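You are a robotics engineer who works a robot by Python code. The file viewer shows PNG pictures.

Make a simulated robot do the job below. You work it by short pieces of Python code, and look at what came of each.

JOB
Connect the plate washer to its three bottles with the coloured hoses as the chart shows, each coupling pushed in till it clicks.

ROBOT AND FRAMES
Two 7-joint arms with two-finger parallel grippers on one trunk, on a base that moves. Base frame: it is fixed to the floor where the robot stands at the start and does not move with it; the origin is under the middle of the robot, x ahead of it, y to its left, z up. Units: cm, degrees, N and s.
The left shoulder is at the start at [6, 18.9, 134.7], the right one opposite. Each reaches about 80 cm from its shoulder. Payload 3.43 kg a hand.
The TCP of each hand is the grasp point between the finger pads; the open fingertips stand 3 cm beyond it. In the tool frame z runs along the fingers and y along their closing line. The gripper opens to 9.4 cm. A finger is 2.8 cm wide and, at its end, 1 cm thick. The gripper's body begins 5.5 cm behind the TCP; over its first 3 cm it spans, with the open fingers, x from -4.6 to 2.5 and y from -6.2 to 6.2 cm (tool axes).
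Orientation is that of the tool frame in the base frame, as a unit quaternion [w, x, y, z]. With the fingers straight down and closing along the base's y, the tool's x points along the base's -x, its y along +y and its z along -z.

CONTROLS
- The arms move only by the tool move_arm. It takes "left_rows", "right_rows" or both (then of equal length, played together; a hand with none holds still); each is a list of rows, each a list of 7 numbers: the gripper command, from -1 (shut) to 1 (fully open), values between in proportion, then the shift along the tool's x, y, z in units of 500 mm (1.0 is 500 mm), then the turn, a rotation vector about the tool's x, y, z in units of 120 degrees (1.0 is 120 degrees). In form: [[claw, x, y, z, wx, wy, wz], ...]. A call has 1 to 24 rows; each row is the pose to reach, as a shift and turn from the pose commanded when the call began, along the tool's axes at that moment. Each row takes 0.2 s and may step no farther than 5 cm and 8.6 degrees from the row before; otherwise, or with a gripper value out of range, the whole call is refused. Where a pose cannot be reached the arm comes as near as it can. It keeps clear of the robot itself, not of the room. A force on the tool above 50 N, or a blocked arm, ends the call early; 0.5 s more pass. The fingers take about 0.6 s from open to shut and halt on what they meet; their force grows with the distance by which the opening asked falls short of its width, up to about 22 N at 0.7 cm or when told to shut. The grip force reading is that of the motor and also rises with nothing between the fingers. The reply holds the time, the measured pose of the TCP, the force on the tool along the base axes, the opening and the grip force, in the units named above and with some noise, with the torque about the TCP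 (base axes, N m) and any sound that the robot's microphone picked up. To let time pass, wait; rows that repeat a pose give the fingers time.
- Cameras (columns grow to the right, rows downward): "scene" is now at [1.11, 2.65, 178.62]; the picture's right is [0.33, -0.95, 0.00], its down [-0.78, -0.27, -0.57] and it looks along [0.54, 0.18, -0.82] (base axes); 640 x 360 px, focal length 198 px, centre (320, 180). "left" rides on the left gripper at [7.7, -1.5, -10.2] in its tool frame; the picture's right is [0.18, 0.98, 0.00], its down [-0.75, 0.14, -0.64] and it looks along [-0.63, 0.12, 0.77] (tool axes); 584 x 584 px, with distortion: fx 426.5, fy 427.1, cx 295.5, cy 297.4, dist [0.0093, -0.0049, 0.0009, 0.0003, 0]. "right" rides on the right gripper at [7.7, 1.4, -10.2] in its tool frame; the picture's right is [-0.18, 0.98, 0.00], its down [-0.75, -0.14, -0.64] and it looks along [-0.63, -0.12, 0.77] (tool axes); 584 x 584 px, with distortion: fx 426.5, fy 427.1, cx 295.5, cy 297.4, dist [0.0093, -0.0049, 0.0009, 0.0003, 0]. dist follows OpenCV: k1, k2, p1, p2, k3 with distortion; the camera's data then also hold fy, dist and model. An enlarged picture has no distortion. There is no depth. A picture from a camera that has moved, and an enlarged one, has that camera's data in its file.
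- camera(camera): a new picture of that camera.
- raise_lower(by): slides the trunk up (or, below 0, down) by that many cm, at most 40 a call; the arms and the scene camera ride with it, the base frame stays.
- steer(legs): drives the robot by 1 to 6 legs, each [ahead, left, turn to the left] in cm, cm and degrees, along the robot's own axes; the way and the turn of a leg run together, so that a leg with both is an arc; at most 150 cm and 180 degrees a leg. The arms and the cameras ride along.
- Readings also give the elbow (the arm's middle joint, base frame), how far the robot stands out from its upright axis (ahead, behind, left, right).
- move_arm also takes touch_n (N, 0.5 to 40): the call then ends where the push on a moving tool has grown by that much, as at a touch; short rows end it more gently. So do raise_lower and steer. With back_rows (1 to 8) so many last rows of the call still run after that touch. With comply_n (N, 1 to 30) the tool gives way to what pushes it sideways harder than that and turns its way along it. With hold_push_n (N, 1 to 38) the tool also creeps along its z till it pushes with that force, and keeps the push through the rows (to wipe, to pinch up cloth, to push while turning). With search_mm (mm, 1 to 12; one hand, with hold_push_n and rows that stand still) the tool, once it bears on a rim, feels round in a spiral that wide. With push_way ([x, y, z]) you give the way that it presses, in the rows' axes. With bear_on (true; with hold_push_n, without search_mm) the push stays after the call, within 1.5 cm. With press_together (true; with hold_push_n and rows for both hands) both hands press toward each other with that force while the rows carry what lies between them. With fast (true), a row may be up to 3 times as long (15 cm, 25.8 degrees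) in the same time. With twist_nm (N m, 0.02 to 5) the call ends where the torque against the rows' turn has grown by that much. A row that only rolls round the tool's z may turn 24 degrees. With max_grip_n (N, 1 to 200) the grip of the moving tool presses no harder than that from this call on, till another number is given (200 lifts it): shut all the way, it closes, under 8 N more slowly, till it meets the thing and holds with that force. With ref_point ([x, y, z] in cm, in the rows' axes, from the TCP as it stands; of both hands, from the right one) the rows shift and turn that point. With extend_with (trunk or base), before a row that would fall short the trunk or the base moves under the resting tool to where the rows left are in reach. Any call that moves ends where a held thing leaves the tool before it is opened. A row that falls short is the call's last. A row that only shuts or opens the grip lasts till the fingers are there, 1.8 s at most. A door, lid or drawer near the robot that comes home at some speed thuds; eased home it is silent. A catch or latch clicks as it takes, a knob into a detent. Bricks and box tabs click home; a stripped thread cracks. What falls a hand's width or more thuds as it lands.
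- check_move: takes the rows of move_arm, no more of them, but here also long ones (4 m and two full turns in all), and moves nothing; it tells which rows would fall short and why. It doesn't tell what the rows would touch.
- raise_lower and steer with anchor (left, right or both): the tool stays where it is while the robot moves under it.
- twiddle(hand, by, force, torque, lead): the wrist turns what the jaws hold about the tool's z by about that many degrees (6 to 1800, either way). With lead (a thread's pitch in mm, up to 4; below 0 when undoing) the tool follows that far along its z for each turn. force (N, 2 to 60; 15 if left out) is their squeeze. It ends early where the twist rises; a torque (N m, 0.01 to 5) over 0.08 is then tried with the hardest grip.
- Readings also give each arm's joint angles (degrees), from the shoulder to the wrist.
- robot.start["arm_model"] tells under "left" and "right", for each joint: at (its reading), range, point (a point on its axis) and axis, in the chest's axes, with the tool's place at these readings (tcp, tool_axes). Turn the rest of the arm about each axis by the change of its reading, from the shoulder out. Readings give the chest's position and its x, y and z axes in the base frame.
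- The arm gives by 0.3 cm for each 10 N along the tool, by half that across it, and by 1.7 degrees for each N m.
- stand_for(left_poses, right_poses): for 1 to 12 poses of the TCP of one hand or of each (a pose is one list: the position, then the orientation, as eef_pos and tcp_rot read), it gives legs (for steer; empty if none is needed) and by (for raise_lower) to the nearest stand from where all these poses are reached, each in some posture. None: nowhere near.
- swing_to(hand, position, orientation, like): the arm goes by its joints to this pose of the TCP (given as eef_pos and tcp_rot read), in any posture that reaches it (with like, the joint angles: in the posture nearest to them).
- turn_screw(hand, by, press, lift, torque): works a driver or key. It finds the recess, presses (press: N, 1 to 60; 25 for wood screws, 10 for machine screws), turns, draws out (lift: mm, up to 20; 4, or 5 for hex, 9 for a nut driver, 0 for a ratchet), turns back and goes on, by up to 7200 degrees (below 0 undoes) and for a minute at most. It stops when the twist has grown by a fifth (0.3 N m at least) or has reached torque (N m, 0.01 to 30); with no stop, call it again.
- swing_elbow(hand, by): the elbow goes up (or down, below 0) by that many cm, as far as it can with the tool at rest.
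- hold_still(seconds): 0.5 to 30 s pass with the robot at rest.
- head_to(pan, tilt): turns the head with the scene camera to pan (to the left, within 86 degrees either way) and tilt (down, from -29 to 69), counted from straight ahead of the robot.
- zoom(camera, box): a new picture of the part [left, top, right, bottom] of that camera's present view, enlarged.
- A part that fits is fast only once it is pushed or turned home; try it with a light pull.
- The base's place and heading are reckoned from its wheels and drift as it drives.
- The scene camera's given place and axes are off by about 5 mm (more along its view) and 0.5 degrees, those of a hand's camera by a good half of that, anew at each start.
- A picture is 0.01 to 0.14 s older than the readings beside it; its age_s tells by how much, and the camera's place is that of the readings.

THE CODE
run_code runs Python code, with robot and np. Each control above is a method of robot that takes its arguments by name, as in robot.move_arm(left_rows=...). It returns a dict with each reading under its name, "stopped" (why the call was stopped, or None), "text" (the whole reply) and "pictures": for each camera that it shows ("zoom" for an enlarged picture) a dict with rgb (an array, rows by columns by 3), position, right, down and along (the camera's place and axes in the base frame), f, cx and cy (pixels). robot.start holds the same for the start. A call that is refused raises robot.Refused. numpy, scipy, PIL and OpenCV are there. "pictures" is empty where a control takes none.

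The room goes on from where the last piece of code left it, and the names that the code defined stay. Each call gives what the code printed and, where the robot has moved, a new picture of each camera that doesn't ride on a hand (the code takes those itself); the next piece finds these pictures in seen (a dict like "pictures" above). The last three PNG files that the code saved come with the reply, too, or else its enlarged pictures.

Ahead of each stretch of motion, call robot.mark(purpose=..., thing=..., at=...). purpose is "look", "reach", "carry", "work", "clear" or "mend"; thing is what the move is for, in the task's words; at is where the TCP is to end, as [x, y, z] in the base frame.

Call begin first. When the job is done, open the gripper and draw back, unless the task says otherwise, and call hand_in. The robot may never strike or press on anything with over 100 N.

Request:
begin()

```text
The code runs in /workdir/runs/start0.
time: 0.0
left_eef_pos: [20.61, 51.71, 123.5]
left_tcp_rot: [0.0, -0.001, 1.0, -0.001]
left_ft_force: [0.1, 0.6, -0.3]
left_torque: [-0.02, -0.02, -0.03]
left_gripper_width: 9.39
left_gripper_force: 0.1
left_joint angles: [66.1, 19.3, 7.2, 112.9, 0.0, 40.7, -66.0]
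left_elbow: [12.58, 33.0, 162.46]
right_eef_pos: [35.0, -2.01, 127.21]
right_tcp_rot: [0.0, 0.001, 1.0, -0.001]
right_ft_force: [0.5, -0.2, 0.4]
right_torque: [0.01, 0.03, 0.0]
right_gripper_width: 9.41
right_gripper_force: 0.0
right_joint angles: [-30.0, 15.5, -0.4, 119.9, 0.0, 45.0, 30.0]
right_elbow: [16.18, -13.15, 164.46]
trunk travel left (down, up): [-91.9, 7.1]
robot x, y, heading: [0.1, -0.23, 0.1]
stands out: [40.3, 23.0, 57.9, 27.7]
chest position: [0.16, 0.1, 134.71]
chest axes: [[1.0, 0.0, -0.0007], [0.0, 1.0, -0.0014], [0.0007, 0.0014, 1.0]]
head pan, tilt: [19.0, 55.2]
at 0 s; pictures: scene
```

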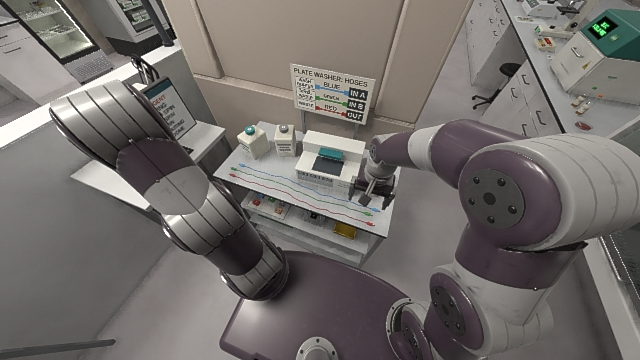

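```python
from PIL import Image
def save(p,name):
    Image.fromarray(p['rgb']).save(name)
r=robot.zoom(camera='scene',box=[280,55,390,130]); save(r['pictures']['zoom'],'a.png'); print(r['text']); print({k:v for k,v in r['pictures']['zoom'].items() if k!='rgb'}, r['pictures']['zoom']['rgb'].shape)
r=robot.zoom(camera='scene',box=[205,110,405,240]); save(r['pictures']['zoom'],'b.png')
r=robot.zoom(camera='scene',box=[225,115,325,175]); save(r['pictures']['zoom'],'c.png')
print(robot.start.keys()); print(robot.start['arm_model'])
```

```text
4.80 times; it has an f, cx and cy of its own
{'position': array([  1.11,   2.65, 178.62]), 'right': array([ 0.3261, -0.9453,  0.0011]), 'down': array([-0.7767, -0.2685, -0.5698]), 'along': array([ 0.5389,  0.185 , -0.8218]), 'f': 949.0, 'cx': 248.0, 'cy': 600.0, 'age_s': 0.096} (360, 640, 3)
dict_keys(['stopped', 'text', 'time', 'left_eef_pos', 'left_tcp_rot', 'left_ft_force', 'left_torque', 'left_gripper_width', 'left_gripper_force', 'left_joint angles', 'left_elbow', 'right_eef_pos', 'right_tcp_rot', 'right_ft_force', 'right_torque', 'right_gripper_width', 'right_gripper_force', 'right_joint angles', 'right_elbow', 'trunk travel left (down, up)', 'robot x, y, heading', 'stands out', 'chest position', 'chest axes', 'head pan, tilt', 'pictures', 'arm_model'])
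{'left': {'at': [66.05, 19.27, 7.16, 112.86, -0.02, 40.7, -66.04], 'range': [[-129.0, 129.0], [-18.0, 155.0], [-26.0, 95.0], [2.0, 147.0], [-164.0, 164.0], [-115.0, 55.0], [-172.0, 172.0]], 'point': [[5.92, 18.71, -9.93], [5.91, 18.7, 0.07], [8.03, 23.47, 15.06], [12.15, 32.75, 27.75], [15.51, 40.32, 23.47], [20.39, 51.3, 9.54], [20.39, 51.31, 2.54]], 'axis': [[-0.0007, -0.0014, 1.0], [-0.9139, 0.4059, -0.0001], [-0.9139, 0.4059, -0.0001], [-0.9139, 0.4059, -0.0001], [-0.2653, -0.5971, 0.757], [-0.9138, 0.4062, 0.0002], [-0.0005, -0.0016, 1.0]], 'slides': [False, False, False, False, False, False, False], 'tcp': [20.4, 51.33, -10.96], 'tool_axes': [[-1.0, 0.0, -0.0005], [0.0, 1.0, 0.0016], [0.0005, 0.0016, -1.0]]}, 'right': {'at': [-30.0, 15.53, -0.42, 119.93, 0.01, 44.95, 29.99], 'range': [[-129.0, 129.0], [-18.0, 155.0], [-26.0, 95.0], [2.0, 147.0], [-164.0, 164.0], [-115.0, 55.0], [-172.0, 172.0]], 'point': [[5.92, -19.05, -9.98], [5.91, -19.07, 0.02], [9.58, -16.96, 15.32], [16.05, -13.24, 29.75], [23.48, -8.95, 26.09], [34.74, -2.43, 13.09], [34.75, -2.42, 6.09]], 'axis': [[0.0007, 0.0014, -1.0], [-0.5, 0.866, 0.0008], [-0.5, 0.866, 0.0008], [-0.5, 0.866, 0.0008], [0.6124, 0.3542, -0.7067], [-0.4999, 0.8661, 0.001], [0.0007, 0.0015, -1.0]], 'slides': [False, False, False, False, False, False, False], 'tcp': [34.76, -2.4, -7.41], 'tool_axes': [[-1.0, 0.0, -0.0007], [0.0, 1.0, 0.0015], [0.0007, 0.0015, -1.0]]}}
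at 0 s; pictures: a.png, b.png, c.png
```

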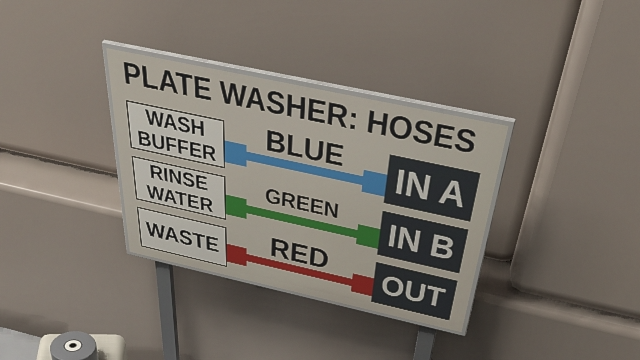

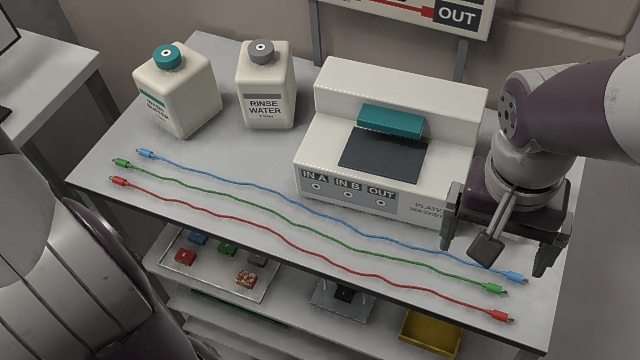

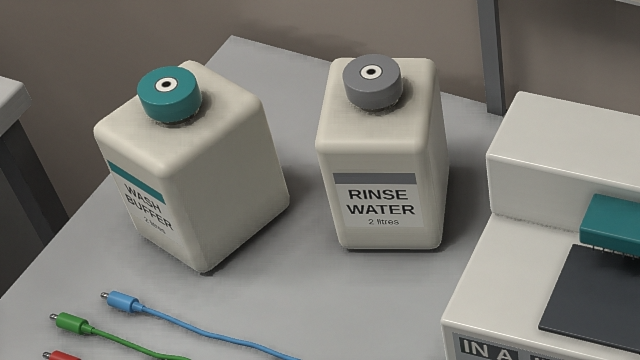

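```python
rl=robot.camera(camera='left'); rr=robot.camera(camera='right')
save(rl['pictures']['left'],'a.png'); save(rr['pictures']['right'],'b.png')
print({k:v for k,v in rr['pictures']['right'].items() if k!='rgb'})
print({k:v for k,v in rl['pictures']['left'].items() if k!='rgb'})
r=robot.zoom(camera='scene',box=[290,150,350,190]); save(r['pictures']['zoom'],'c.png')
P0l=rl['pictures']['left'];P0r=rr['pictures']['right'];S0=robot.start['pictures']['scene']; Z0ports=r['pictures']['zoom']
```

```text
{'position': array([ 27.09,  -0.58, 137.36]), 'right': array([ 0.184 ,  0.9829, -0.0016]), 'down': array([ 0.7542, -0.1402,  0.6415]), 'along': array([ 0.6303, -0.1192, -0.7672]), 'f': 426.5, 'cx': 295.5, 'cy': 297.4, 'fy': 427.1, 'dist': array([ 0.0093, -0.0049,  0.0009,  0.0003,  0.    ]), 'model': 'radial', 'age_s': 0.076}
{'position': array([ 12.72,  50.15, 133.67]), 'right': array([-1.848e-01,  9.828e-01,  2.000e-04]), 'down': array([0.7551, 0.1419, 0.64  ]), 'along': array([ 0.629 ,  0.1183, -0.7684]), 'f': 426.5, 'cx': 295.5, 'cy': 297.4, 'fy': 427.1, 'dist': array([ 0.0093, -0.0049,  0.0009,  0.0003,  0.    ]), 'model': 'radial', 'age_s': 0.081}
at 0 s; pictures: a.png, b.png, c.png
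```

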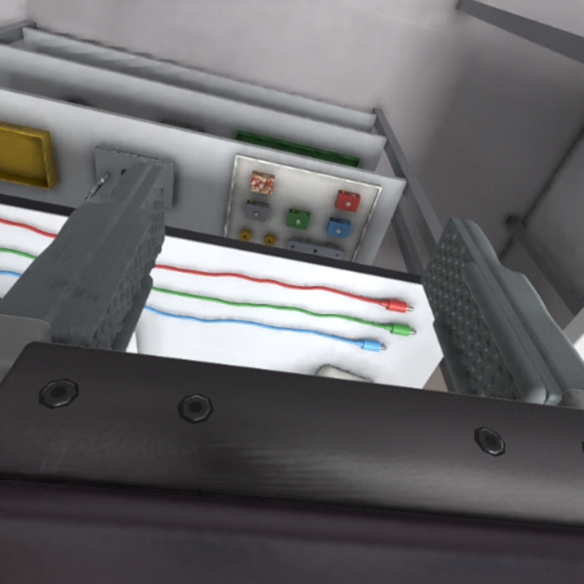

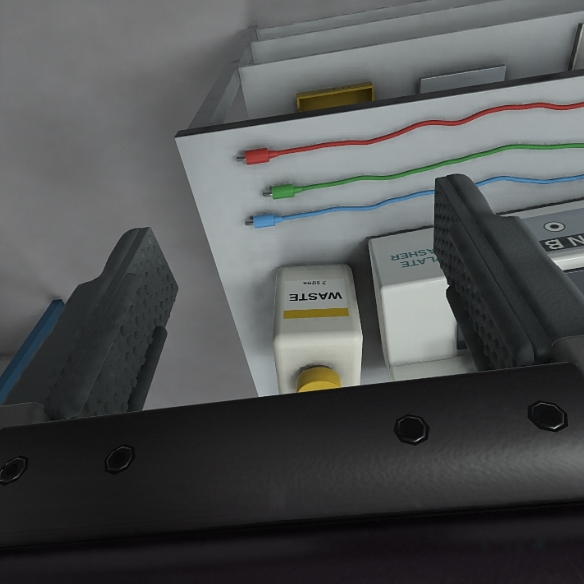

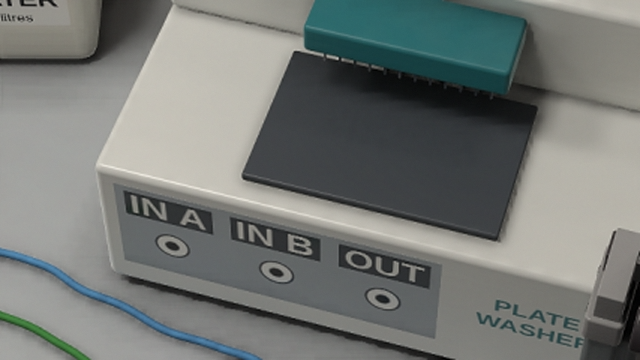

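```python
import cv2
from scipy.spatial.transform import Rotation as Rot
def ray(p,u,v):
    if 'dist' in p and p.get('dist') is not None:
        K=np.array([[p['f'],0,p['cx']],[0,p.get('fy',p['f']),p['cy']],[0,0,1]])
        x,y=cv2.undistortPoints(np.array([[[u,v]]],float),K,np.array(p['dist'],float))[0,0]
    else:
        x=(u-p['cx'])/p['f']; y=(v-p['cy'])/p.get('fy',p['f'])
    d=x*np.array(p['right'])+y*np.array(p['down'])+np.array(p['along'])
    return np.array(p['position'],float), d/np.linalg.norm(d)
def proj(p,X):
    d=np.array(X,float)-p['position']
    z=d@p['along']; x=d@p['right']/z; y=d@p['down']/z
    if 'dist' in p and p.get('dist') is not None:
        k1,k2,p1,p2,k3=p['dist']; r2=x*x+y*y; s=1+k1*r2+k2*r2*r2+k3*r2**3
        x,y=x*s+2*p1*x*y+p2*(r2+2*x*x), y*s+p1*(r2+2*y*y)+2*p2*x*y
    return np.array([p['cx']+p['f']*x,p['cy']+p.get('fy',p['f'])*y])
def tri(*obs):
    A=np.zeros((3,3));b=np.zeros(3);rs=[]
    for p,u,v in obs:
        o,d=ray(p,u,v); M=np.eye(3)-np.outer(d,d);A+=M;b+=M@o;rs.append((o,M))
    X=np.linalg.solve(A,b)
    return X,[float(np.linalg.norm(M@(X-o))) for o,M in rs]
def onz(p,u,v,z):
    o,d=ray(p,u,v); return o+d*(z-o[2])/d[2]
def onplane(p,u,v,P,n):
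    o,d=ray(p,u,v); return o+d*((np.array(P)-o)@n)/(d@n)
np.set_printoptions(precision=2,suppress=True,linewidth=150)
def zoom(cam,box,name=None):
    p=robot.zoom(camera=cam,box=[float(b) for b in box])['pictures']['zoom']
    if name: save(p,name)
    return p
ZL_s=zoom('scene',[220,155,280,189],'a.png')
ZL_l=zoom('left',[340,275,440,375],'b.png')
print(ZL_s['rgb'].shape,ZL_l['rgb'].shape)
```

```text
(360, 640, 3) (584, 584, 3)
at 0 s; pictures: a.png, b.png
```

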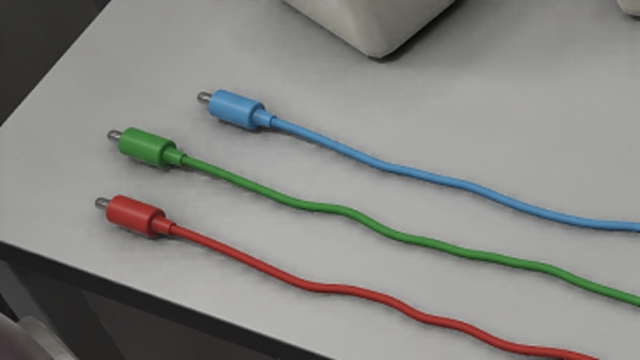

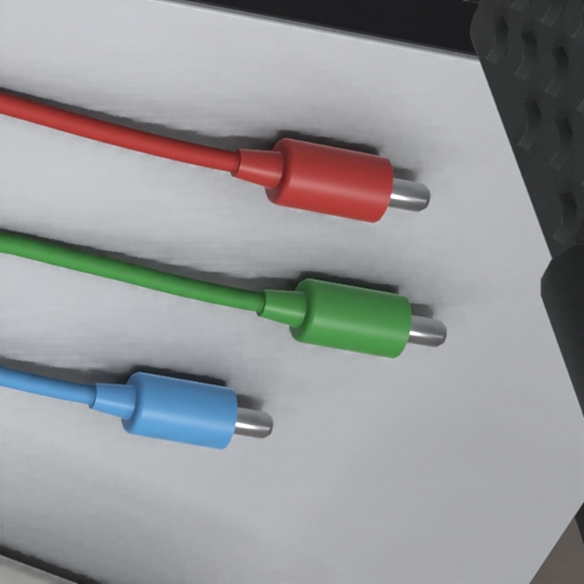

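```python
ZR_s=zoom('scene',[335,200,395,234],'a.png')
ZR_r=zoom('right',[220,135,320,235],'b.png')
ZP_r=zoom('right',[484,180,584,280],'c.png')
```

```text
at 0 s; pictures: a.png, b.png, c.png
```

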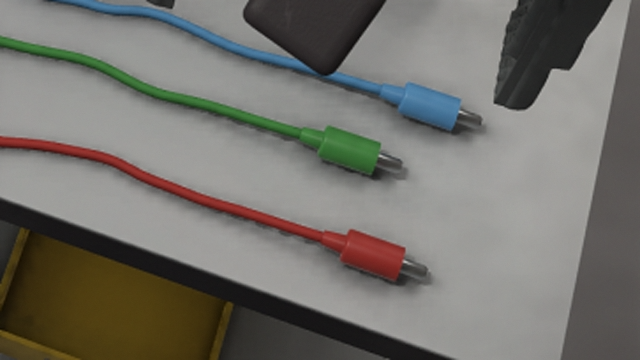

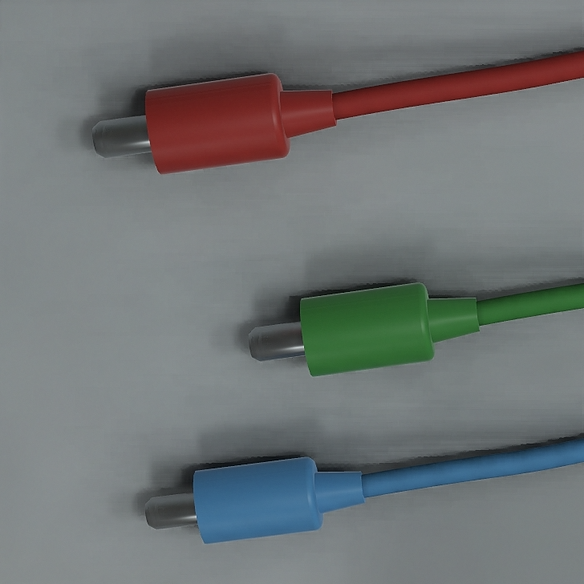

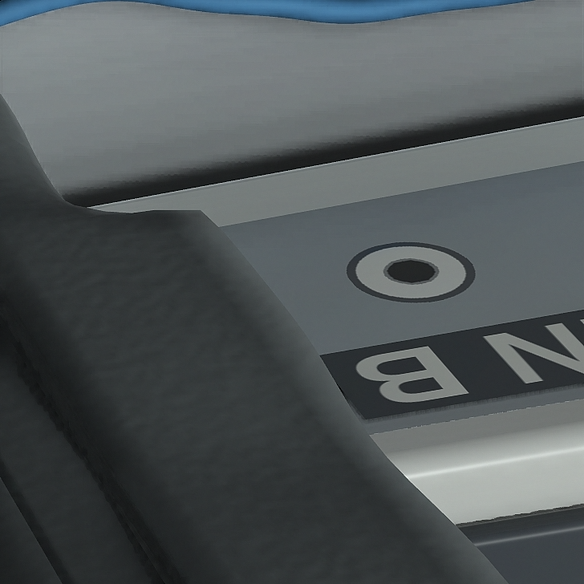

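```python
pts={
'Lred_tip':[(ZL_s,96,202),(ZL_l,430,198)],'Lred_tail':[(ZL_s,172,229),(ZL_l,235,162)],
'Lgrn_tip':[(ZL_s,108,134),(ZL_l,446,334)],'Lgrn_tail':[(ZL_s,184,160),(ZL_l,261,303)],
'Lblu_tip':[(ZL_s,198,96),(ZL_l,273,425)],'Lblu_tail':[(ZL_s,273,122),(ZL_l,93,396)],
'Rred_tip':[(ZR_s,427,273),(ZR_r,93,139)],'Rred_tail':[(ZR_s,323,238),(ZR_r,334,107)],
'Rgrn_tip':[(ZR_s,402,166),(ZR_r,249,344)],'Rgrn_tail':[(ZR_s,302,135),(ZR_r,478,313)],
'Rblu_tip':[(ZR_s,481,123),(ZR_r,146,513)],'Rblu_tail':[(ZR_s,382,91),(ZR_r,362,486)],
'INB':[(Z0ports,276,272),(ZP_r,411,272)],
}
T={}
for k,o in pts.items():
    X,e=tri(*o);T[k]=X;print(k,X,np.array(e))
for s in 'LR':
  for c in ['red','grn','blu']:
    d=T[s+c+'_tip']-T[s+c+'_tail'];print(s,c,d,np.linalg.norm(d))
ZB=zoom('scene',[235,118,299,154],'a.png')
ZW=zoom('right',[260,255,400,395],'b.png')
ZM=zoom('scene',[285,120,405,200],'c.png')
```

```text
Lred_tip [46.99 72.59 89.88] [0.59 0.59]
Lred_tail [46.91 67.93 89.67] [0.58 0.58]
Lgrn_tip [50.92 74.39 90.14] [0.56 0.56]
Lgrn_tail [50.99 69.82 89.8 ] [0.61 0.61]
Lblu_tip [54.92 71.4  89.95] [0.56 0.56]
Lblu_tail [54.87 66.74 89.74] [0.61 0.61]
Rred_tip [ 47.3  -12.15  81.6 ] [0.58 0.58]
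Rred_tail [50.63 -7.56 74.18] [0.35 0.35]
Rgrn_tip [ 54.13 -10.32  78.73] [0.65 0.65]
Rgrn_tail [66.01 -6.48 55.23] [0.17 0.17]
Rblu_tip [ 52.26 -11.84  89.39] [0.79 0.79]
Rblu_tail [58.43 -8.45 78.59] [0.8 0.8]
INB [56.61 24.02 94.05] [0.85 0.85]
L red [0.08 4.66 0.21] 4.664063529432618
L grn [-0.07  4.57  0.35] 4.584122872016754
L blu [0.05 4.66 0.21] 4.667764059968885
R red [-3.34 -4.58  7.41] 9.332979667590823
R grn [-11.88  -3.84  23.5 ] 26.609534074988957
R blu [-6.18 -3.39 10.8 ] 12.8935359275125
at 0 s; pictures: a.png, b.png, c.png
```

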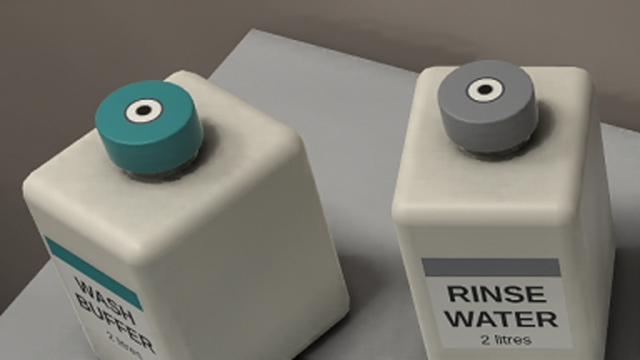

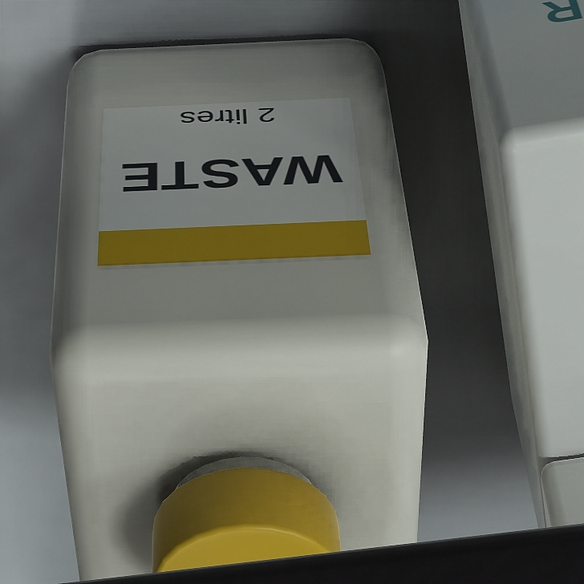

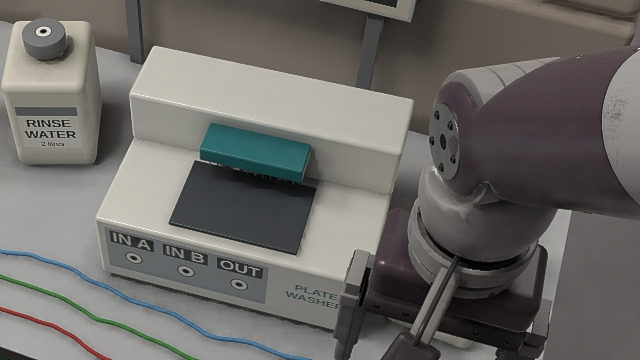

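```python
for z in [89.8,88.5]:
  print('z',z)
  for k,o in pts.items():
    if k!='INB': print(k,[onz(p,u,v,z) for p,u,v in o])
zt=89.0
print('table corners',onz(S0,214,172,zt),onz(S0,380,259,zt),onz(S0,261,121,zt), onz(P0r,176,137,zt), onz(P0r,584,74,zt), onz(P0l,422,283,zt))
print('washer base FL',onz(Z0ports,112,275,zt+0.5), 'FR', onz(P0r,368,239,zt+.5), onz(P0r,584,200,zt+.5))
print('waste base',onz(ZW,80,55,zt),onz(ZW,375,42,zt))
xw=onz(P0r,584,200,zt+.5)[0]
for n,(u,v) in dict(A=(173,246),B=(276,272),O=(382,299),topFL=(98,167)).items():
    print(n,onplane(Z0ports,u,v,[xw,0,0],np.array([1,0,0])))
print(onplane(ZP_r,411,272,[xw,0,0],np.array([1,0,0])))
print('rinse base',onz(ZM,22,163,zt),onz(ZM,95,163,zt))
for z in (108,110,112): print(z,onz(ZB,144,111,z),onz(ZB,484,89,z))
```

```text
z 89.8
Lred_tip [array([46.53, 72.02, 89.8 ]), array([47.66, 73.16, 89.8 ])]
Lred_tail [array([46.32, 67.26, 89.8 ]), array([47.44, 68.33, 89.8 ])]
Lgrn_tip [array([50.66, 74.02, 89.8 ]), array([51.81, 75.14, 89.8 ])]
Lgrn_tail [array([50.47, 69.18, 89.8 ]), array([51.64, 70.35, 89.8 ])]
Lblu_tip [array([54.54, 70.89, 89.8 ]), array([55.69, 72.  , 89.8 ])]
Lblu_tail [array([54.29, 66.06, 89.8 ]), array([55.51, 67.22, 89.8 ])]
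Rred_tip [array([ 43.02, -10.45,  89.8 ]), array([ 44.65, -10.87,  89.8 ])]
Rred_tail [array([43.14, -5.74, 89.8 ]), array([44.89, -6.1 , 89.8 ])]
Rgrn_tip [array([47.78, -8.46, 89.8 ]), array([49.44, -8.88, 89.8 ])]
Rgrn_tail [array([47.82, -3.8 , 89.8 ]), array([49.63, -4.1 , 89.8 ])]
Rblu_tip [array([ 51.13, -11.54,  89.8 ]), array([ 52.91, -12.  ,  89.8 ])]
Rblu_tail [array([51.27, -6.88, 89.8 ]), array([53.12, -7.25, 89.8 ])]
z 88.5
Lred_tip [array([47.2 , 73.03, 88.5 ]), array([48.69, 73.84, 88.5 ])]
Lred_tail [array([46.99, 68.21, 88.5 ]), array([48.47, 68.87, 88.5 ])]
Lgrn_tip [array([51.39, 75.07, 88.5 ]), array([52.97, 75.89, 88.5 ])]
Lgrn_tail [array([51.19, 70.15, 88.5 ]), array([52.8 , 70.94, 88.5 ])]
Lblu_tip [array([55.32, 71.89, 88.5 ]), array([56.96, 72.64, 88.5 ])]
Lblu_tail [array([55.07, 66.98, 88.5 ]), array([56.78, 67.72, 88.5 ])]
Rred_tip [array([ 43.64, -10.65,  88.5 ]), array([ 45.13, -11.15,  88.5 ])]
Rred_tail [array([43.76, -5.87, 88.5 ]), array([45.38, -6.25, 88.5 ])]
Rgrn_tip [array([48.47, -8.63, 88.5 ]), array([50.05, -9.1 , 88.5 ])]
Rgrn_tail [array([48.5, -3.9, 88.5]), array([50.25, -4.19, 88.5 ])]
Rblu_tip [array([ 51.87, -11.75,  88.5 ]), array([ 53.61, -12.32,  88.5 ])]
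Rblu_tail [array([52.  , -7.02, 88.5 ]), array([53.83, -7.44, 88.5 ])]
table corners [45.45 81.44 89.  ] [ 29.09 -15.22  89.  ] [93.66 77.86 89.  ] [ 41.28 -16.98  89.  ] [42.9  26.44 89.  ] [43.75 73.04 89.  ]
washer base FL [55.07 34.55 89.5 ] FR [58.34  3.17 89.5 ] [57.58 29.53 89.5 ]
waste base [61.17 -9.35 89.  ] [62.44  0.41 89.  ]
A [57.58 31.48 90.61]
B [57.58 24.82 90.98]
O [57.58 18.16 91.32]
topFL [57.58 35.76 96.59]
[57.58 24.08 94.12]
rinse base [68.23 51.94 89.  ] [71.42 42.72 89.  ]
108 [ 66.18  64.51 108.  ] [ 73.65  48.27 108.  ]
110 [ 64.34  62.76 110.  ] [ 71.59  46.97 110.  ]
112 [ 62.49  61.   112.  ] [ 69.54  45.68 112.  ]
at 0 s; pictures: none, as the robot has not moved
```

```python
from scipy.optimize import least_squares
AM=robot.start['arm_model']
def q2R(q): return Rot.from_quat([q[1],q[2],q[3],q[0]]).as_matrix()
def R2q(R):
    x,y,z,w=Rot.from_matrix(R).as_quat(); return [w,x,y,z]
def fk(h,q,allp=False):
    m=AM[h];R=np.eye(3);t=np.zeros(3);P=[]
    for i in range(7):
        a=np.array(m['axis'][i]);a=a/np.linalg.norm(a);p=np.array(m['point'][i])
        P.append(R@p+t)
        Ri=Rot.from_rotvec(a*np.radians(q[i]-m['at'][i])).as_matrix()
        t=R@(p-Ri@p)+t;R=R@Ri
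    pos=R@np.array(m['tcp'])+t;Rt=R@np.array(m['tool_axes']).T
    return (pos,Rt,P) if allp else (pos,Rt)
def ik(h,pos,R,q0):
    rg=np.array(AM[h]['range']);q0=np.clip(np.array(q0,float),rg[:,0]+.01,rg[:,1]-.01)
    def f(q):
        p,Rt=fk(h,q)
        return np.r_[p-pos,np.degrees(Rot.from_matrix(Rt@R.T).as_rotvec())*0.3,0.004*(q-q0)]
    s=least_squares(f,q0,bounds=(rg[:,0],rg[:,1]),max_nfev=60)
    return s.x,np.linalg.norm(s.fun[:6])
def unit(v): v=np.array(v,float); return v/np.linalg.norm(v)
def toolR(p,n,alpha,side):
    # p plug direction, n approach direction (perp to p), alpha lean toward p, side=+1: tip on camera side
    p=unit(p);n=np.array(n,float);n=unit(n-p*(n@p));a=np.radians(alpha)
    z=np.cos(a)*n+np.sin(a)*p; x=side*(np.cos(a)*p-np.sin(a)*n)
    return np.c_[x,np.cross(z,x),z]
def intool(p,pos,R):
    q=dict(p);q['position']=R.T@(p['position']-np.array(pos))
    for k in('right','down','along'):q[k]=R.T@p[k]
    return q
st=robot.start
F1=zoom('right',[410,160,584,400],'a.png');F2=zoom('right',[10,210,230,430],'b.png')
F3=zoom('scene',[345,165,405,212],'c.png')
for X in [(25,25,20),(30,25,20),(35,25,20),(40,25,20),(30,0,20),(35,0,20),(30,25,5),(35,25,5),(25,25,5)]: print(X,proj(P0l,X))
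print([onz(P0l,u,v,0) for u,v in [(0,0),(100,0),(200,0),(300,0),(584,0)]])
```

```text
(25, 25, 20) [170.19 -14.04]
(30, 25, 20) [170.2   13.25]
(35, 25, 20) [170.22  38.8 ]
(40, 25, 20) [170.23  62.76]
(30, 0, 20) [ 52.29 -12.36]
(35, 0, 20) [56.16 14.77]
(30, 25, 5) [183.72   5.46]
(35, 25, 5) [183.35  28.55]
(25, 25, 5) [184.13 -19.03]
[array([ 38.25, -22.52,   0.  ]), array([33.5 ,  2.79,  0.  ]), array([28.73, 28.11,  0.  ]), array([23.96, 53.44,  0.  ]), array([ 10.51, 125.3 ,   0.  ])]
at 0 s; pictures: a.png, b.png, c.png
```

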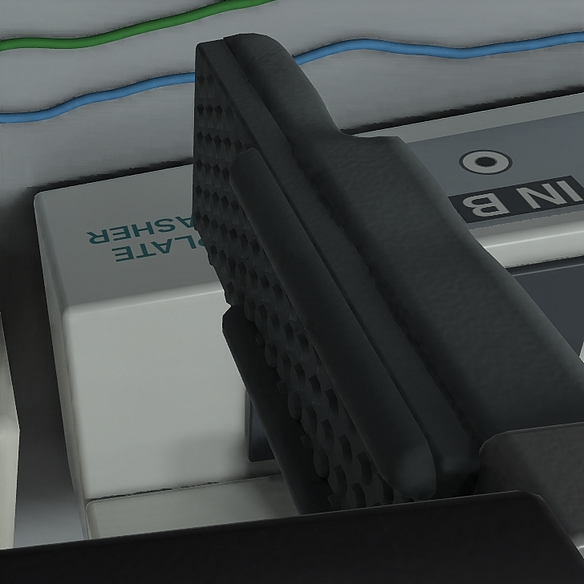

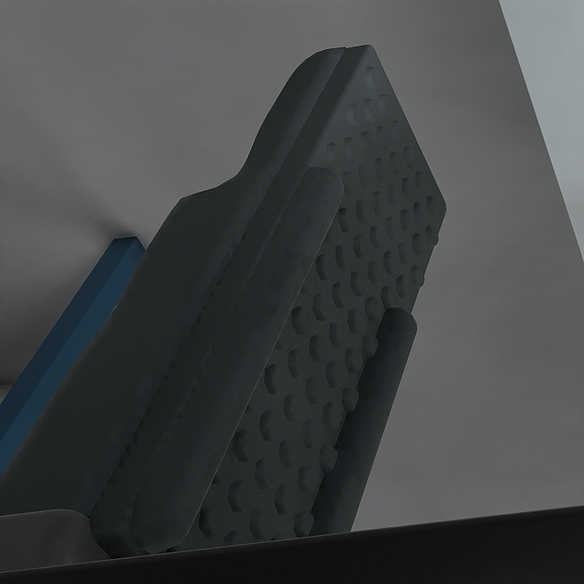

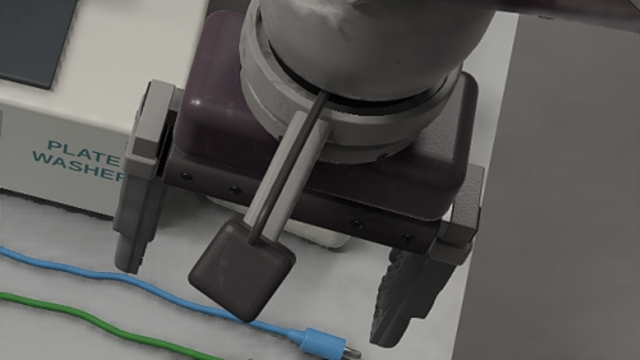

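```python
Rr=q2R(st['right_tcp_rot']);pr=np.array(st['right_eef_pos'])
f1=intool(F1,pr,Rr);f2=intool(F2,pr,Rr)
ey=np.array([0,1,0.])
for u,v in [(196,43),(192,228),(245,150),(228,308)]: print(onplane(f1,u,v,[0,4.7,0],ey))
for u,v in [(371,46),(446,206),(335,172),(412,312)]: print(onplane(f2,u,v,[0,-4.7,0],ey))
dn=[0,0,-1]
def tcp_for(c,R,g): return np.array(c)-R@np.array(g)
def test(bx,by,dz):
    ch=np.array([bx,by,134.7+dz]);print('base',bx,by,dz)
    def run(h,seq):
        q=np.array(st[h+'_joint angles'])
        for n,c,R in seq:
            q,e=ik(h,tcp_for(c,R,[0,0,2.3])-ch,R,q);print('  ',h,n,q.round(0),round(e,2))
    hd=lambda a:[np.cos(np.radians(a)),np.sin(np.radians(a)),0]
    run('right',[('pick blue',[53,-9.7,90],toolR([0,-1,0],dn,15,-1)),('INA',[56,30.5,94],toolR([1,0,0],dn,15,-1)),('INB',[56,24,94],toolR([1,0,0],dn,15,-1)),
       ('mid',[44.7,0,100],toolR([-.7,-.7,0],dn,25,1)),('pick red',[44.7,-8.5,90],toolR([0,-1,0],dn,25,1)),('waste',[66,-4.5,111.5],toolR(dn,hd(0),25,1))])
    run('left',[('mid',[44.7,60,100],toolR([-.7,.7,0],dn,25,1)),('pick blue',[55.5,69.6,90],toolR([0,1,0],dn,25,1)),('wash',[65,63,111.5],toolR(dn,hd(0),25,1)),('pick green',[51.7,72.7,90],toolR([0,1,0],dn,25,1)),('rinse',[72.5,47,111.5],toolR(dn,hd(0),25,1)),
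       ('mid',[44.7,60,100],toolR([.7,.7,0],dn,15,-1)),('pick red',[47.5,70.7,90],toolR([0,1,0],dn,15,-1)),('OUT',[56,17.6,94],toolR([1,0,0],dn,15,-1))])
test(5,30,0);test(5,30,-8);test(9,30,0)
```

```text
[1.43 4.7  2.67]
[-1.48  4.7   2.63]
[1.15 4.7  0.4 ]
[-1.46  4.7   0.7 ]
[ 1.59 -4.7   2.26]
[-1.04 -4.7   2.28]
[ 1.21 -4.7   0.12]
[-1.08 -4.7   0.18]
base 5 30 0
   right pick blue [ 19.  72.  20.  65. -39.  23. 107.] 0.02
   right INA [-27.  68.  11.  80. -43.  10.  69.] 0.01
   right INB [-18.  59.  26.  77. -54.   6.  71.] 0.01
   right mid [  6.  56.  16.  91. -32.  39. -22.] 0.01
   right pick red [ 16.  58.  42.  73. -91.  24. -17.] 0.01
   right waste [ 24.  34.  52.  73. -31. -47.  11.] 0.01
   left mid [  6.  55.  18.  89. -32.  39. -23.] 0.01
   left pick blue [ 14.  80.  10.  65. -55.  30. -54.] 0.0
   left wash [ 23.  48.  25.  97. -26. -55.   5.] 0.01
   left pick green [ 19.  76.  13.  72. -69.  25. -45.] 0.01
   left rinse [ -2.  52.  23.  86.   3. -46.  -1.] 0.01
   left mid [ 14.  45.  22. 113.  31. -15.   1.] 0.01
   left pick red [ 24.  78.  -0.  92. 105. -14. -40.] 0.05
   left OUT [ -38.   86.  -10.   71.  156.  -24. -121.] 0.02
base 5 30 -8
   right pick blue [ 19.  59.  17.  78. -36.  25. 104.] 0.02
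   right INA [-27.  56.  10.  89. -30.  14.  55.] 0.02
   right INB [-18.  52.  13.  94. -35.   8.  53.] 0.0
   right mid [  6.  47.   7. 102. -28.  44. -27.] 0.01
   right pick red [ 16.  47.  34.  91. -87.  24. -21.] 0.01
   right waste [ 24.  28.  38.  90. -33. -43.  14.] 0.01
   left mid [  6.  44.  14.  97. -28.  45. -28.] 0.01
   left pick blue [ 14.  66.  11.  76. -53.  31. -57.] 0.0
   left wash [ 23.  36.  19. 106. -29. -48.  10.] 0.01
   left pick green [ 19.  64.  10.  86. -65.  26. -49.] 0.01
   left rinse [ -2.  43.  15.  96.   3. -39.  -2.] 0.01
   left mid [ 14.  40.   2. 131.  54.  -9. -23.] 0.04
   left pick red [ 24.  68.  -7. 106. 117. -15. -53.] 0.03
   left OUT [ -38.   75.  -14.   82.  159.  -27. -124.] 0.02
base 9 30 0
   right pick blue [ 21.  59.  43.  58. -45.  20. 111.] 0.03
   right INA [-29.  54.  36.  73. -58.   9.  86.] 0.01
   right INB [-20.  45.  51.  68. -66.   6.  86.] 0.01
   right mid [  6.  45.  32.  90. -36.  34. -18.] 0.02
   right pick red [ 18.  46.  63.  65. -96.  24. -13.] 0.01
   right waste [ 27.  19.  76.  63. -35. -46.  14.] 0.01
   left mid [  7.  47.  27.  94. -37.  34. -17.] 0.01
   left pick blue [ 15.  72.  22.  69. -68.  26. -41.] 0.0
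   left wash [ 26.  38.  38.  97. -28. -59.   4.] 0.01
   left pick green [ 21.  65.  32.  69. -81.  23. -33.] 0.01
   left rinse [ -3.  37.  46.  80.   3. -48.  -1.] 0.01
   left mid [ 16.  31.  45. 107.  25. -17.   4.] 0.0
   left pick red [ 26.  69.  15.  92.  78. -14. -15.] 0.03
   left OUT [ -42.   78.   -3.   79.  146.  -18. -107.] 0.04
at 0 s; pictures: none, as the robot has not moved
```

```python
robot.mark(purpose='reach',thing='blue hose (stand in front of the bench)',at=[41,27,119])
r=robot.steer(legs=[[6,29,0]]);print(r['stopped'])
r=robot.raise_lower(by=-8);print(r['text'])
def snap(cam,name=None):
    r=robot.camera(camera=cam);p=r['pictures'][cam]
    if name: save(p,name)
    return p,r
P1l,r1=snap('left','a.png');P1r,r2=snap('right','b.png');S1,r3=snap('scene')
for r in (r1,r2,r3): print(r.keys()); print(r['text'])
Z1=zoom('scene',[240,100,500,290],'c.png')
```

```text
None
time: 4.2
left_eef_pos: [26.59, 81.23, 115.55]
left_tcp_rot: [-0.001, 0.0, 1.0, -0.001]
left_ft_force: [-0.3, 0.1, -0.1]
left_torque: [-0.02, -0.01, -0.01]
left_gripper_width: 9.39
left_gripper_force: 0.0
left_joint angles: [66.0, 19.7, 6.6, 113.0, 0.0, 40.8, -66.0]
left_elbow: [18.52, 62.59, 154.45]
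right_eef_pos: [40.77, 27.49, 119.38]
right_tcp_rot: [0.0, 0.001, 1.0, -0.001]
right_ft_force: [-0.7, -0.2, 0.0]
right_torque: [-0.02, 0.02, -0.02]
right_gripper_width: 9.41
right_gripper_force: 0.1
right_joint angles: [-30.1, 15.4, -0.1, 119.6, 0.0, 45.1, 30.1]
right_elbow: [22.02, 16.51, 156.51]
trunk travel left (down, up): [-83.9, 15.1]
robot x, y, heading: [5.81, 29.55, -0.2]
stands out: [40.3, 24.0, 57.9, 27.7]
chest position: [6.05, 29.83, 126.69]
chest axes: [[1.0, -0.0019, -0.0005], [0.0019, 1.0, -0.0011], [0.0005, 0.0011, 1.0]]
head pan, tilt: [19.0, 55.2]
dict_keys(['stopped', 'text', 'taken', 'pictures'])
taken
dict_keys(['stopped', 'text', 'taken', 'pictures'])
taken
dict_keys(['stopped', 'text', 'taken', 'pictures'])
taken
at 4 s; pictures: scene, a.png, b.png, c.png
```

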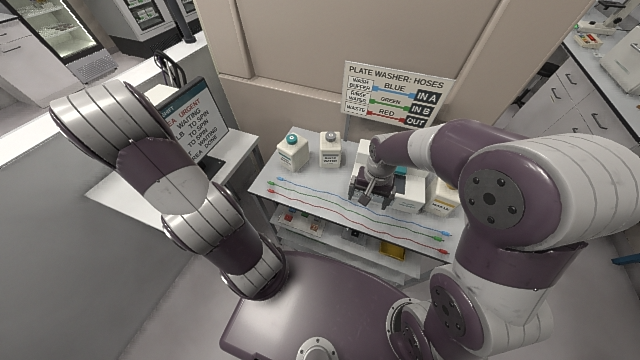

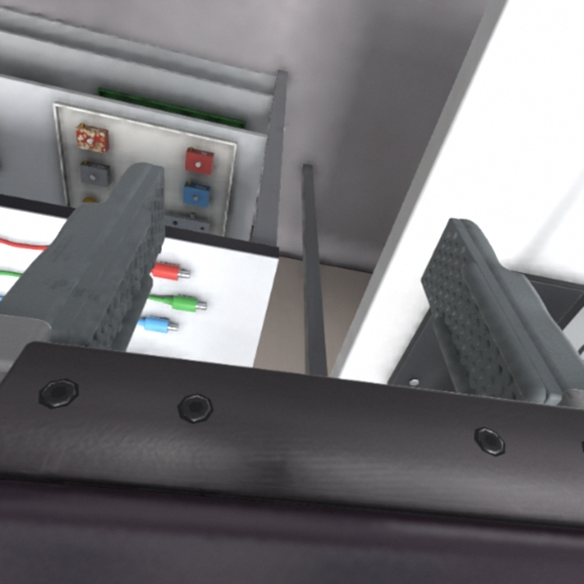

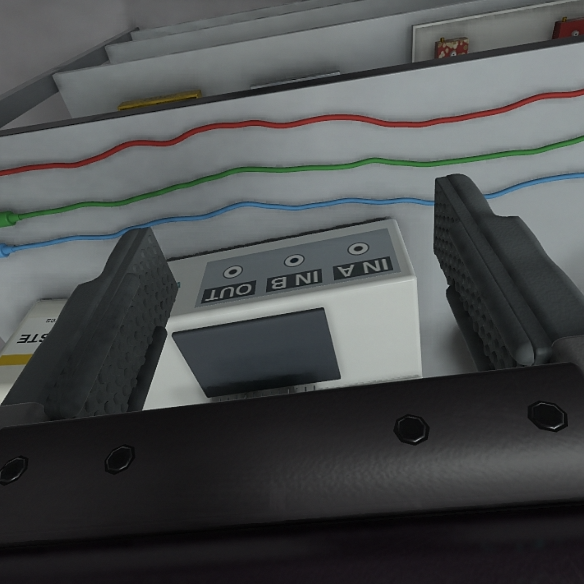

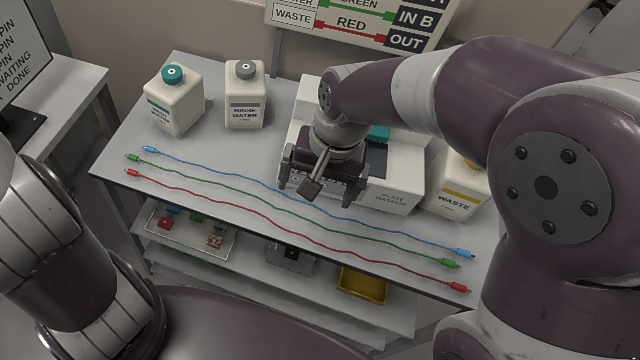

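```python
last=dict(left_eef_pos=[26.59,81.23,115.55],left_tcp_rot=[-0.001,0,1,-0.001],right_eef_pos=[40.77,27.49,119.38],right_tcp_rot=[0,0.001,1,-0.001])
last['left_joint angles']=[66.0,19.7,6.6,113.0,0.0,40.8,-66.0];last['right_joint angles']=[-30.1,15.4,-0.1,119.6,0.0,45.1,30.1];last['chest position']=[6.05,29.83,126.69]
for i in range(3):
    p,_=snap('right');print(p['position'],p['along']*100)
Z1p=zoom('right',[180,170,420,410],'a.png')
Z1l=zoom('left',[125,245,225,345],'b.png')
Z1s=zoom('scene',[250,124,378,200],'c.png')
```

```text
[ 33.05  29.04 129.57] [ 63.06 -12.19 -76.65]
[ 33.05  29.04 129.57] [ 63.06 -12.19 -76.65]
[ 33.05  29.04 129.57] [ 63.06 -12.19 -76.65]
at 4 s; pictures: a.png, b.png, c.png
```

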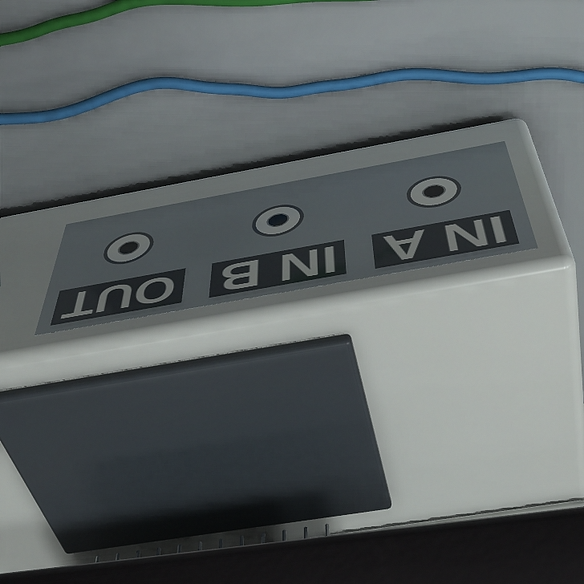

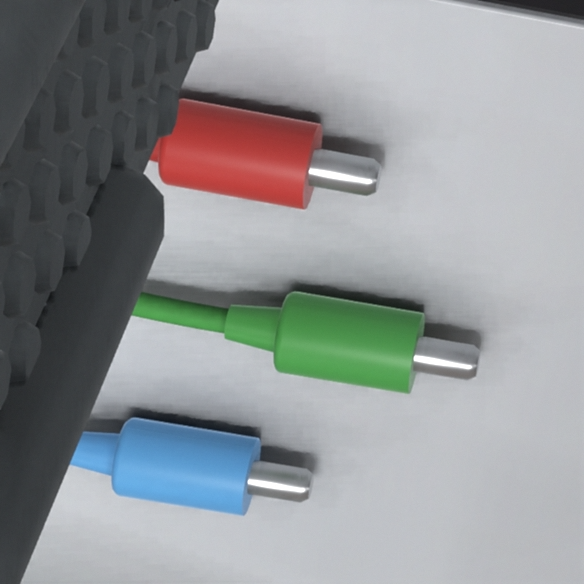

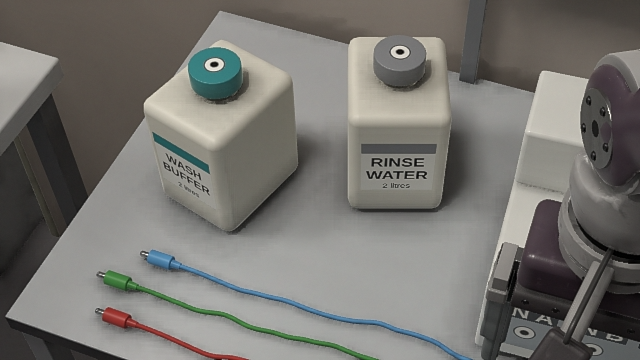

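```python
Z1sl=zoom('scene',[255,168,315,202],'a.png')
Z1sr=zoom('scene',[410,226,470,260],'b.png')
Z1sc=zoom('scene',[280,122,344,158],'c.png')
```

```text
at 4 s; pictures: a.png, b.png, c.png
```

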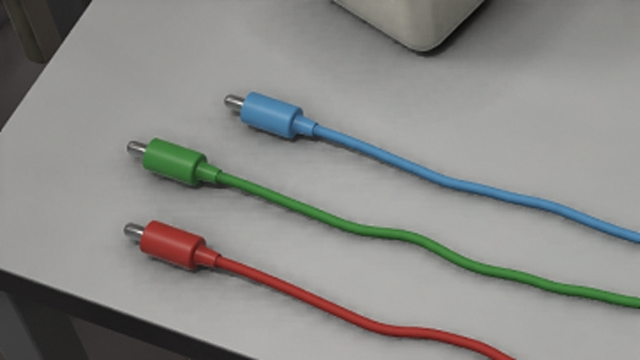

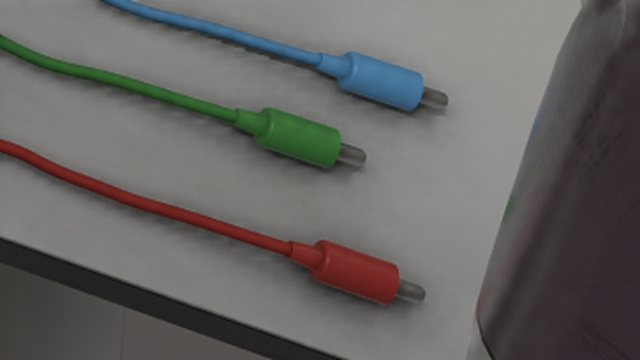

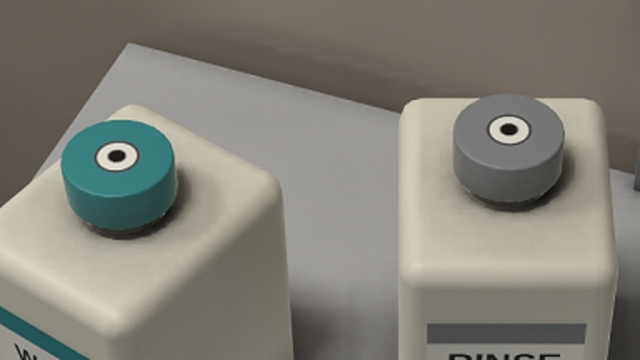

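```python
OBS=[]
def ob(cam,p,ep,d,sig=1.5):
    for n,(u,v) in d.items(): OBS.append((cam,{k:x for k,x in p.items() if k!='rgb'},ep,n,u,v,sig))
for k,o in pts.items():
    for p,u,v in o:
        cam='scene' if any(p is x for x in (ZL_s,ZR_s,Z0ports)) else ('left' if p is ZL_l else 'right')
        ob(cam,p,0,{k:(u,v)},2.0)
ob('scene',Z0ports,0,dict(INA=(173,246),OUT=(382,299),plFL=(243,176),plFR=(499,238)))
ob('scene',ZB,0,dict(wash=(144,111),rinse=(484,89),tabBL=(253,29)))
ob('scene',Z1sc,1,dict(wash=(117,156),rinse=(508.5,129.5),tabBL=(129,43)))
ob('right',Z1p,1,dict(INA=(434.5,192),INB=(278,221),OUT=(129,248),plFL=(349,338)),1.0)
ob('scene',Z1s,1,dict(INA=(524,333),INB=(601,356),tabFL=(6,316)),1.0)
ob('left',P1l,1,dict(tabFL=(279,258)),1.0)
ob('left',Z1l,1,dict(Lred_tip=(377,177),Lgrn_tip=(477,362),Lblu_tip=(310,485),Lgrn_tail=(226,320)),2.5)
ob('scene',Z1sl,1,dict(Lred_tip=(125,229),Lgrn_tip=(128,146),Lblu_tip=(225,100),Lred_tail=(218,262),Lgrn_tail=(220,177),Lblu_tail=(316,130)),2)
ob('scene',Z1sr,1,dict(Rred_tip=(424,295),Rgrn_tip=(365,158),Rblu_tip=(447,102),Rred_tail=(290,250),Rgrn_tail=(237,117),Rblu_tail=(319,61)),2)
CAL={c:np.zeros(6) for c in ('scene','left','right')};ODO=np.zeros(3);PT={}
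def fix(cam,p,cal=None,ep=1,odo=None,jit=None):
    c=CAL[cam] if cal is None else cal
    if jit is not None: c=c+jit
    A=np.c_[p['right'],p['down'],p['along']];q=dict(p)
    pos=p['position']+A@c[:3];A=A@Rot.from_rotvec(np.radians(c[3:])).as_matrix()
    if ep==0:
        o=ODO if odo is None else odo;Rz=Rot.from_rotvec([0,0,np.radians(o[2])]).as_matrix();pos=Rz@pos+[o[0],o[1],0];A=Rz@A
    q['position']=pos;q['right'],q['down'],q['along']=A.T
    return q
EXTRA=[]
def BA(verbose=True):
    global ODO
    names=sorted({o[3] for o in OBS});cams=['scene','left','right']
    for n in names:
        if n not in PT: PT[n]=tri(*[(fix(o[0],o[1],ep=o[2]),o[4],o[5]) for o in OBS if o[3]==n])[0]
    views=sorted({(o[0],)+tuple(np.round(o[1]['position'],0)) for o in OBS})
    vi=[views.index((o[0],)+tuple(np.round(o[1]['position'],0))) for o in OBS]
    x0=np.r_[np.concatenate([CAL[c] for c in cams]),ODO,np.concatenate([PT[n] for n in names]),np.zeros(6*len(views))]
    def un(x): return {c:x[6*i:6*i+6] for i,c in enumerate(cams)},x[18:21],{n:x[21+3*i:24+3*i] for i,n in enumerate(names)},x[21+3*len(names):].reshape(-1,6)
    def f(x):
        cal,odo,P,J=un(x);r=[]
        for (cam,p,ep,n,u,v,s),j in zip(OBS,vi): r+=list((proj(fix(cam,p,cal[cam],ep,odo,J[j]),P[n])-[u,v])/s)
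        r+=list(cal['scene']/[.4,.4,.6,.4,.4,.4])+list(cal['left']/[.2,.2,.3,.25,.25,.25])+list(cal['right']/[.2,.2,.3,.25,.25,.25])+list(odo/[.5,.5,.4])
        r+=list((J/[.04,.04,.04,.07,.07,.07]).ravel())
        for e in EXTRA: r+=list(e(P,cal))
        return np.array(r)
    s=least_squares(f,x0,loss='soft_l1',f_scale=2,max_nfev=25)
    cal,ODO,P,J=un(s.x);CAL.update(cal);PT.update(P)
    sd=np.sqrt(np.diag(np.linalg.inv(s.jac.T@s.jac)));c2,o2,P2,_=un(sd)
    if verbose:
        for c in cams: print(c,CAL[c],c2[c])
        print('odo',ODO,'cost',s.cost,len(OBS))
        for n in names:
            if verbose is True or n in verbose: print(n,PT[n],P2[n])
        for i,o in enumerate(OBS):
            if np.abs(s.fun[2*i:2*i+2]).max()>2.5: print('big',o[0],o[3],o[4:6],s.fun[2*i:2*i+2])
def flat(P,cal):
    z=np.array([P[s+c+e][2] for s in 'LR' for c in ('red','grn','blu') for e in ('_tip','_tail')])
    return list((z-z.mean())/0.08)+[(P['INA'][2]-P['INB'][2])/.01,(P['OUT'][2]-P['INB'][2])/.01,(P['wash'][2]-P['rinse'][2])/.03,(P['tabBL'][2]-P['tabFL'][2])/.05]+list((P['INA']+P['OUT']-2*P['INB'])/.02)
EXTRA.append(flat)
import time;t=time.time();BA();print(time.time()-t)
```

```text
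scene [ 0.3  -0.01 -0.27  0.37  0.03 -0.12] [0.3  0.32 0.37 0.22 0.16 0.19]
left [ 0.06 -0.2   0.15  0.34 -0.06 -0.01] [0.2  0.21 0.27 0.25 0.22 0.2 ]
right [-0.16 -0.5   0.15  0.35  0.08 -0.23] [0.2  0.29 0.26 0.29 0.21 0.18]
odo [ 0.08 -0.17  0.29] cost 37.32738741155915 60
INA [56.44 30.6  93.77] [0.4  0.23 0.46]
INB [56.68 24.14 93.77] [0.4  0.26 0.46]
Lblu_tail [55.91 67.6  88.25] [0.38 0.25 0.39]
Lblu_tip [56.08 72.5  88.26] [0.38 0.26 0.38]
Lgrn_tail [51.98 70.81 88.21] [0.36 0.25 0.38]
Lgrn_tip [52.1  75.69 88.26] [0.36 0.27 0.38]
Lred_tail [47.68 68.73 88.25] [0.34 0.24 0.39]
Lred_tip [47.87 73.64 88.26] [0.34 0.25 0.38]
OUT [56.92 17.68 93.77] [0.41 0.3  0.46]
Rblu_tail [53.2  -7.23 88.24] [0.41 0.41 0.39]
Rblu_tip [ 53.04 -12.07  88.26] [0.42 0.44 0.39]
Rgrn_tail [49.62 -4.06 88.26] [0.39 0.39 0.38]
Rgrn_tip [49.51 -8.92 88.25] [0.4  0.42 0.38]
Rred_tail [44.81 -6.13 88.24] [0.37 0.4  0.38]
Rred_tip [ 44.64 -10.99  88.25] [0.38 0.42 0.38]
plFL [ 58.1   26.59 100.06] [0.48 0.24 0.52]
plFR [  5.56   2.88 172.82] [322881.55  54022.47 441525.33]
rinse [ 77.96  50.72 104.86] [0.57 0.28 0.46]
tabBL [97.28 81.31 86.62] [0.74 0.41 0.49]
tabFL [44.97 83.   86.62] [0.37 0.31 0.49]
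wash [ 69.98  67.87 104.86] [0.51 0.32 0.46]
big scene INA (524, 333) [3.53 0.26]
big scene INB (601, 356) [-5.97 -5.57]
3.72251296043396
at 4 s; pictures: none, as the robot has not moved
```

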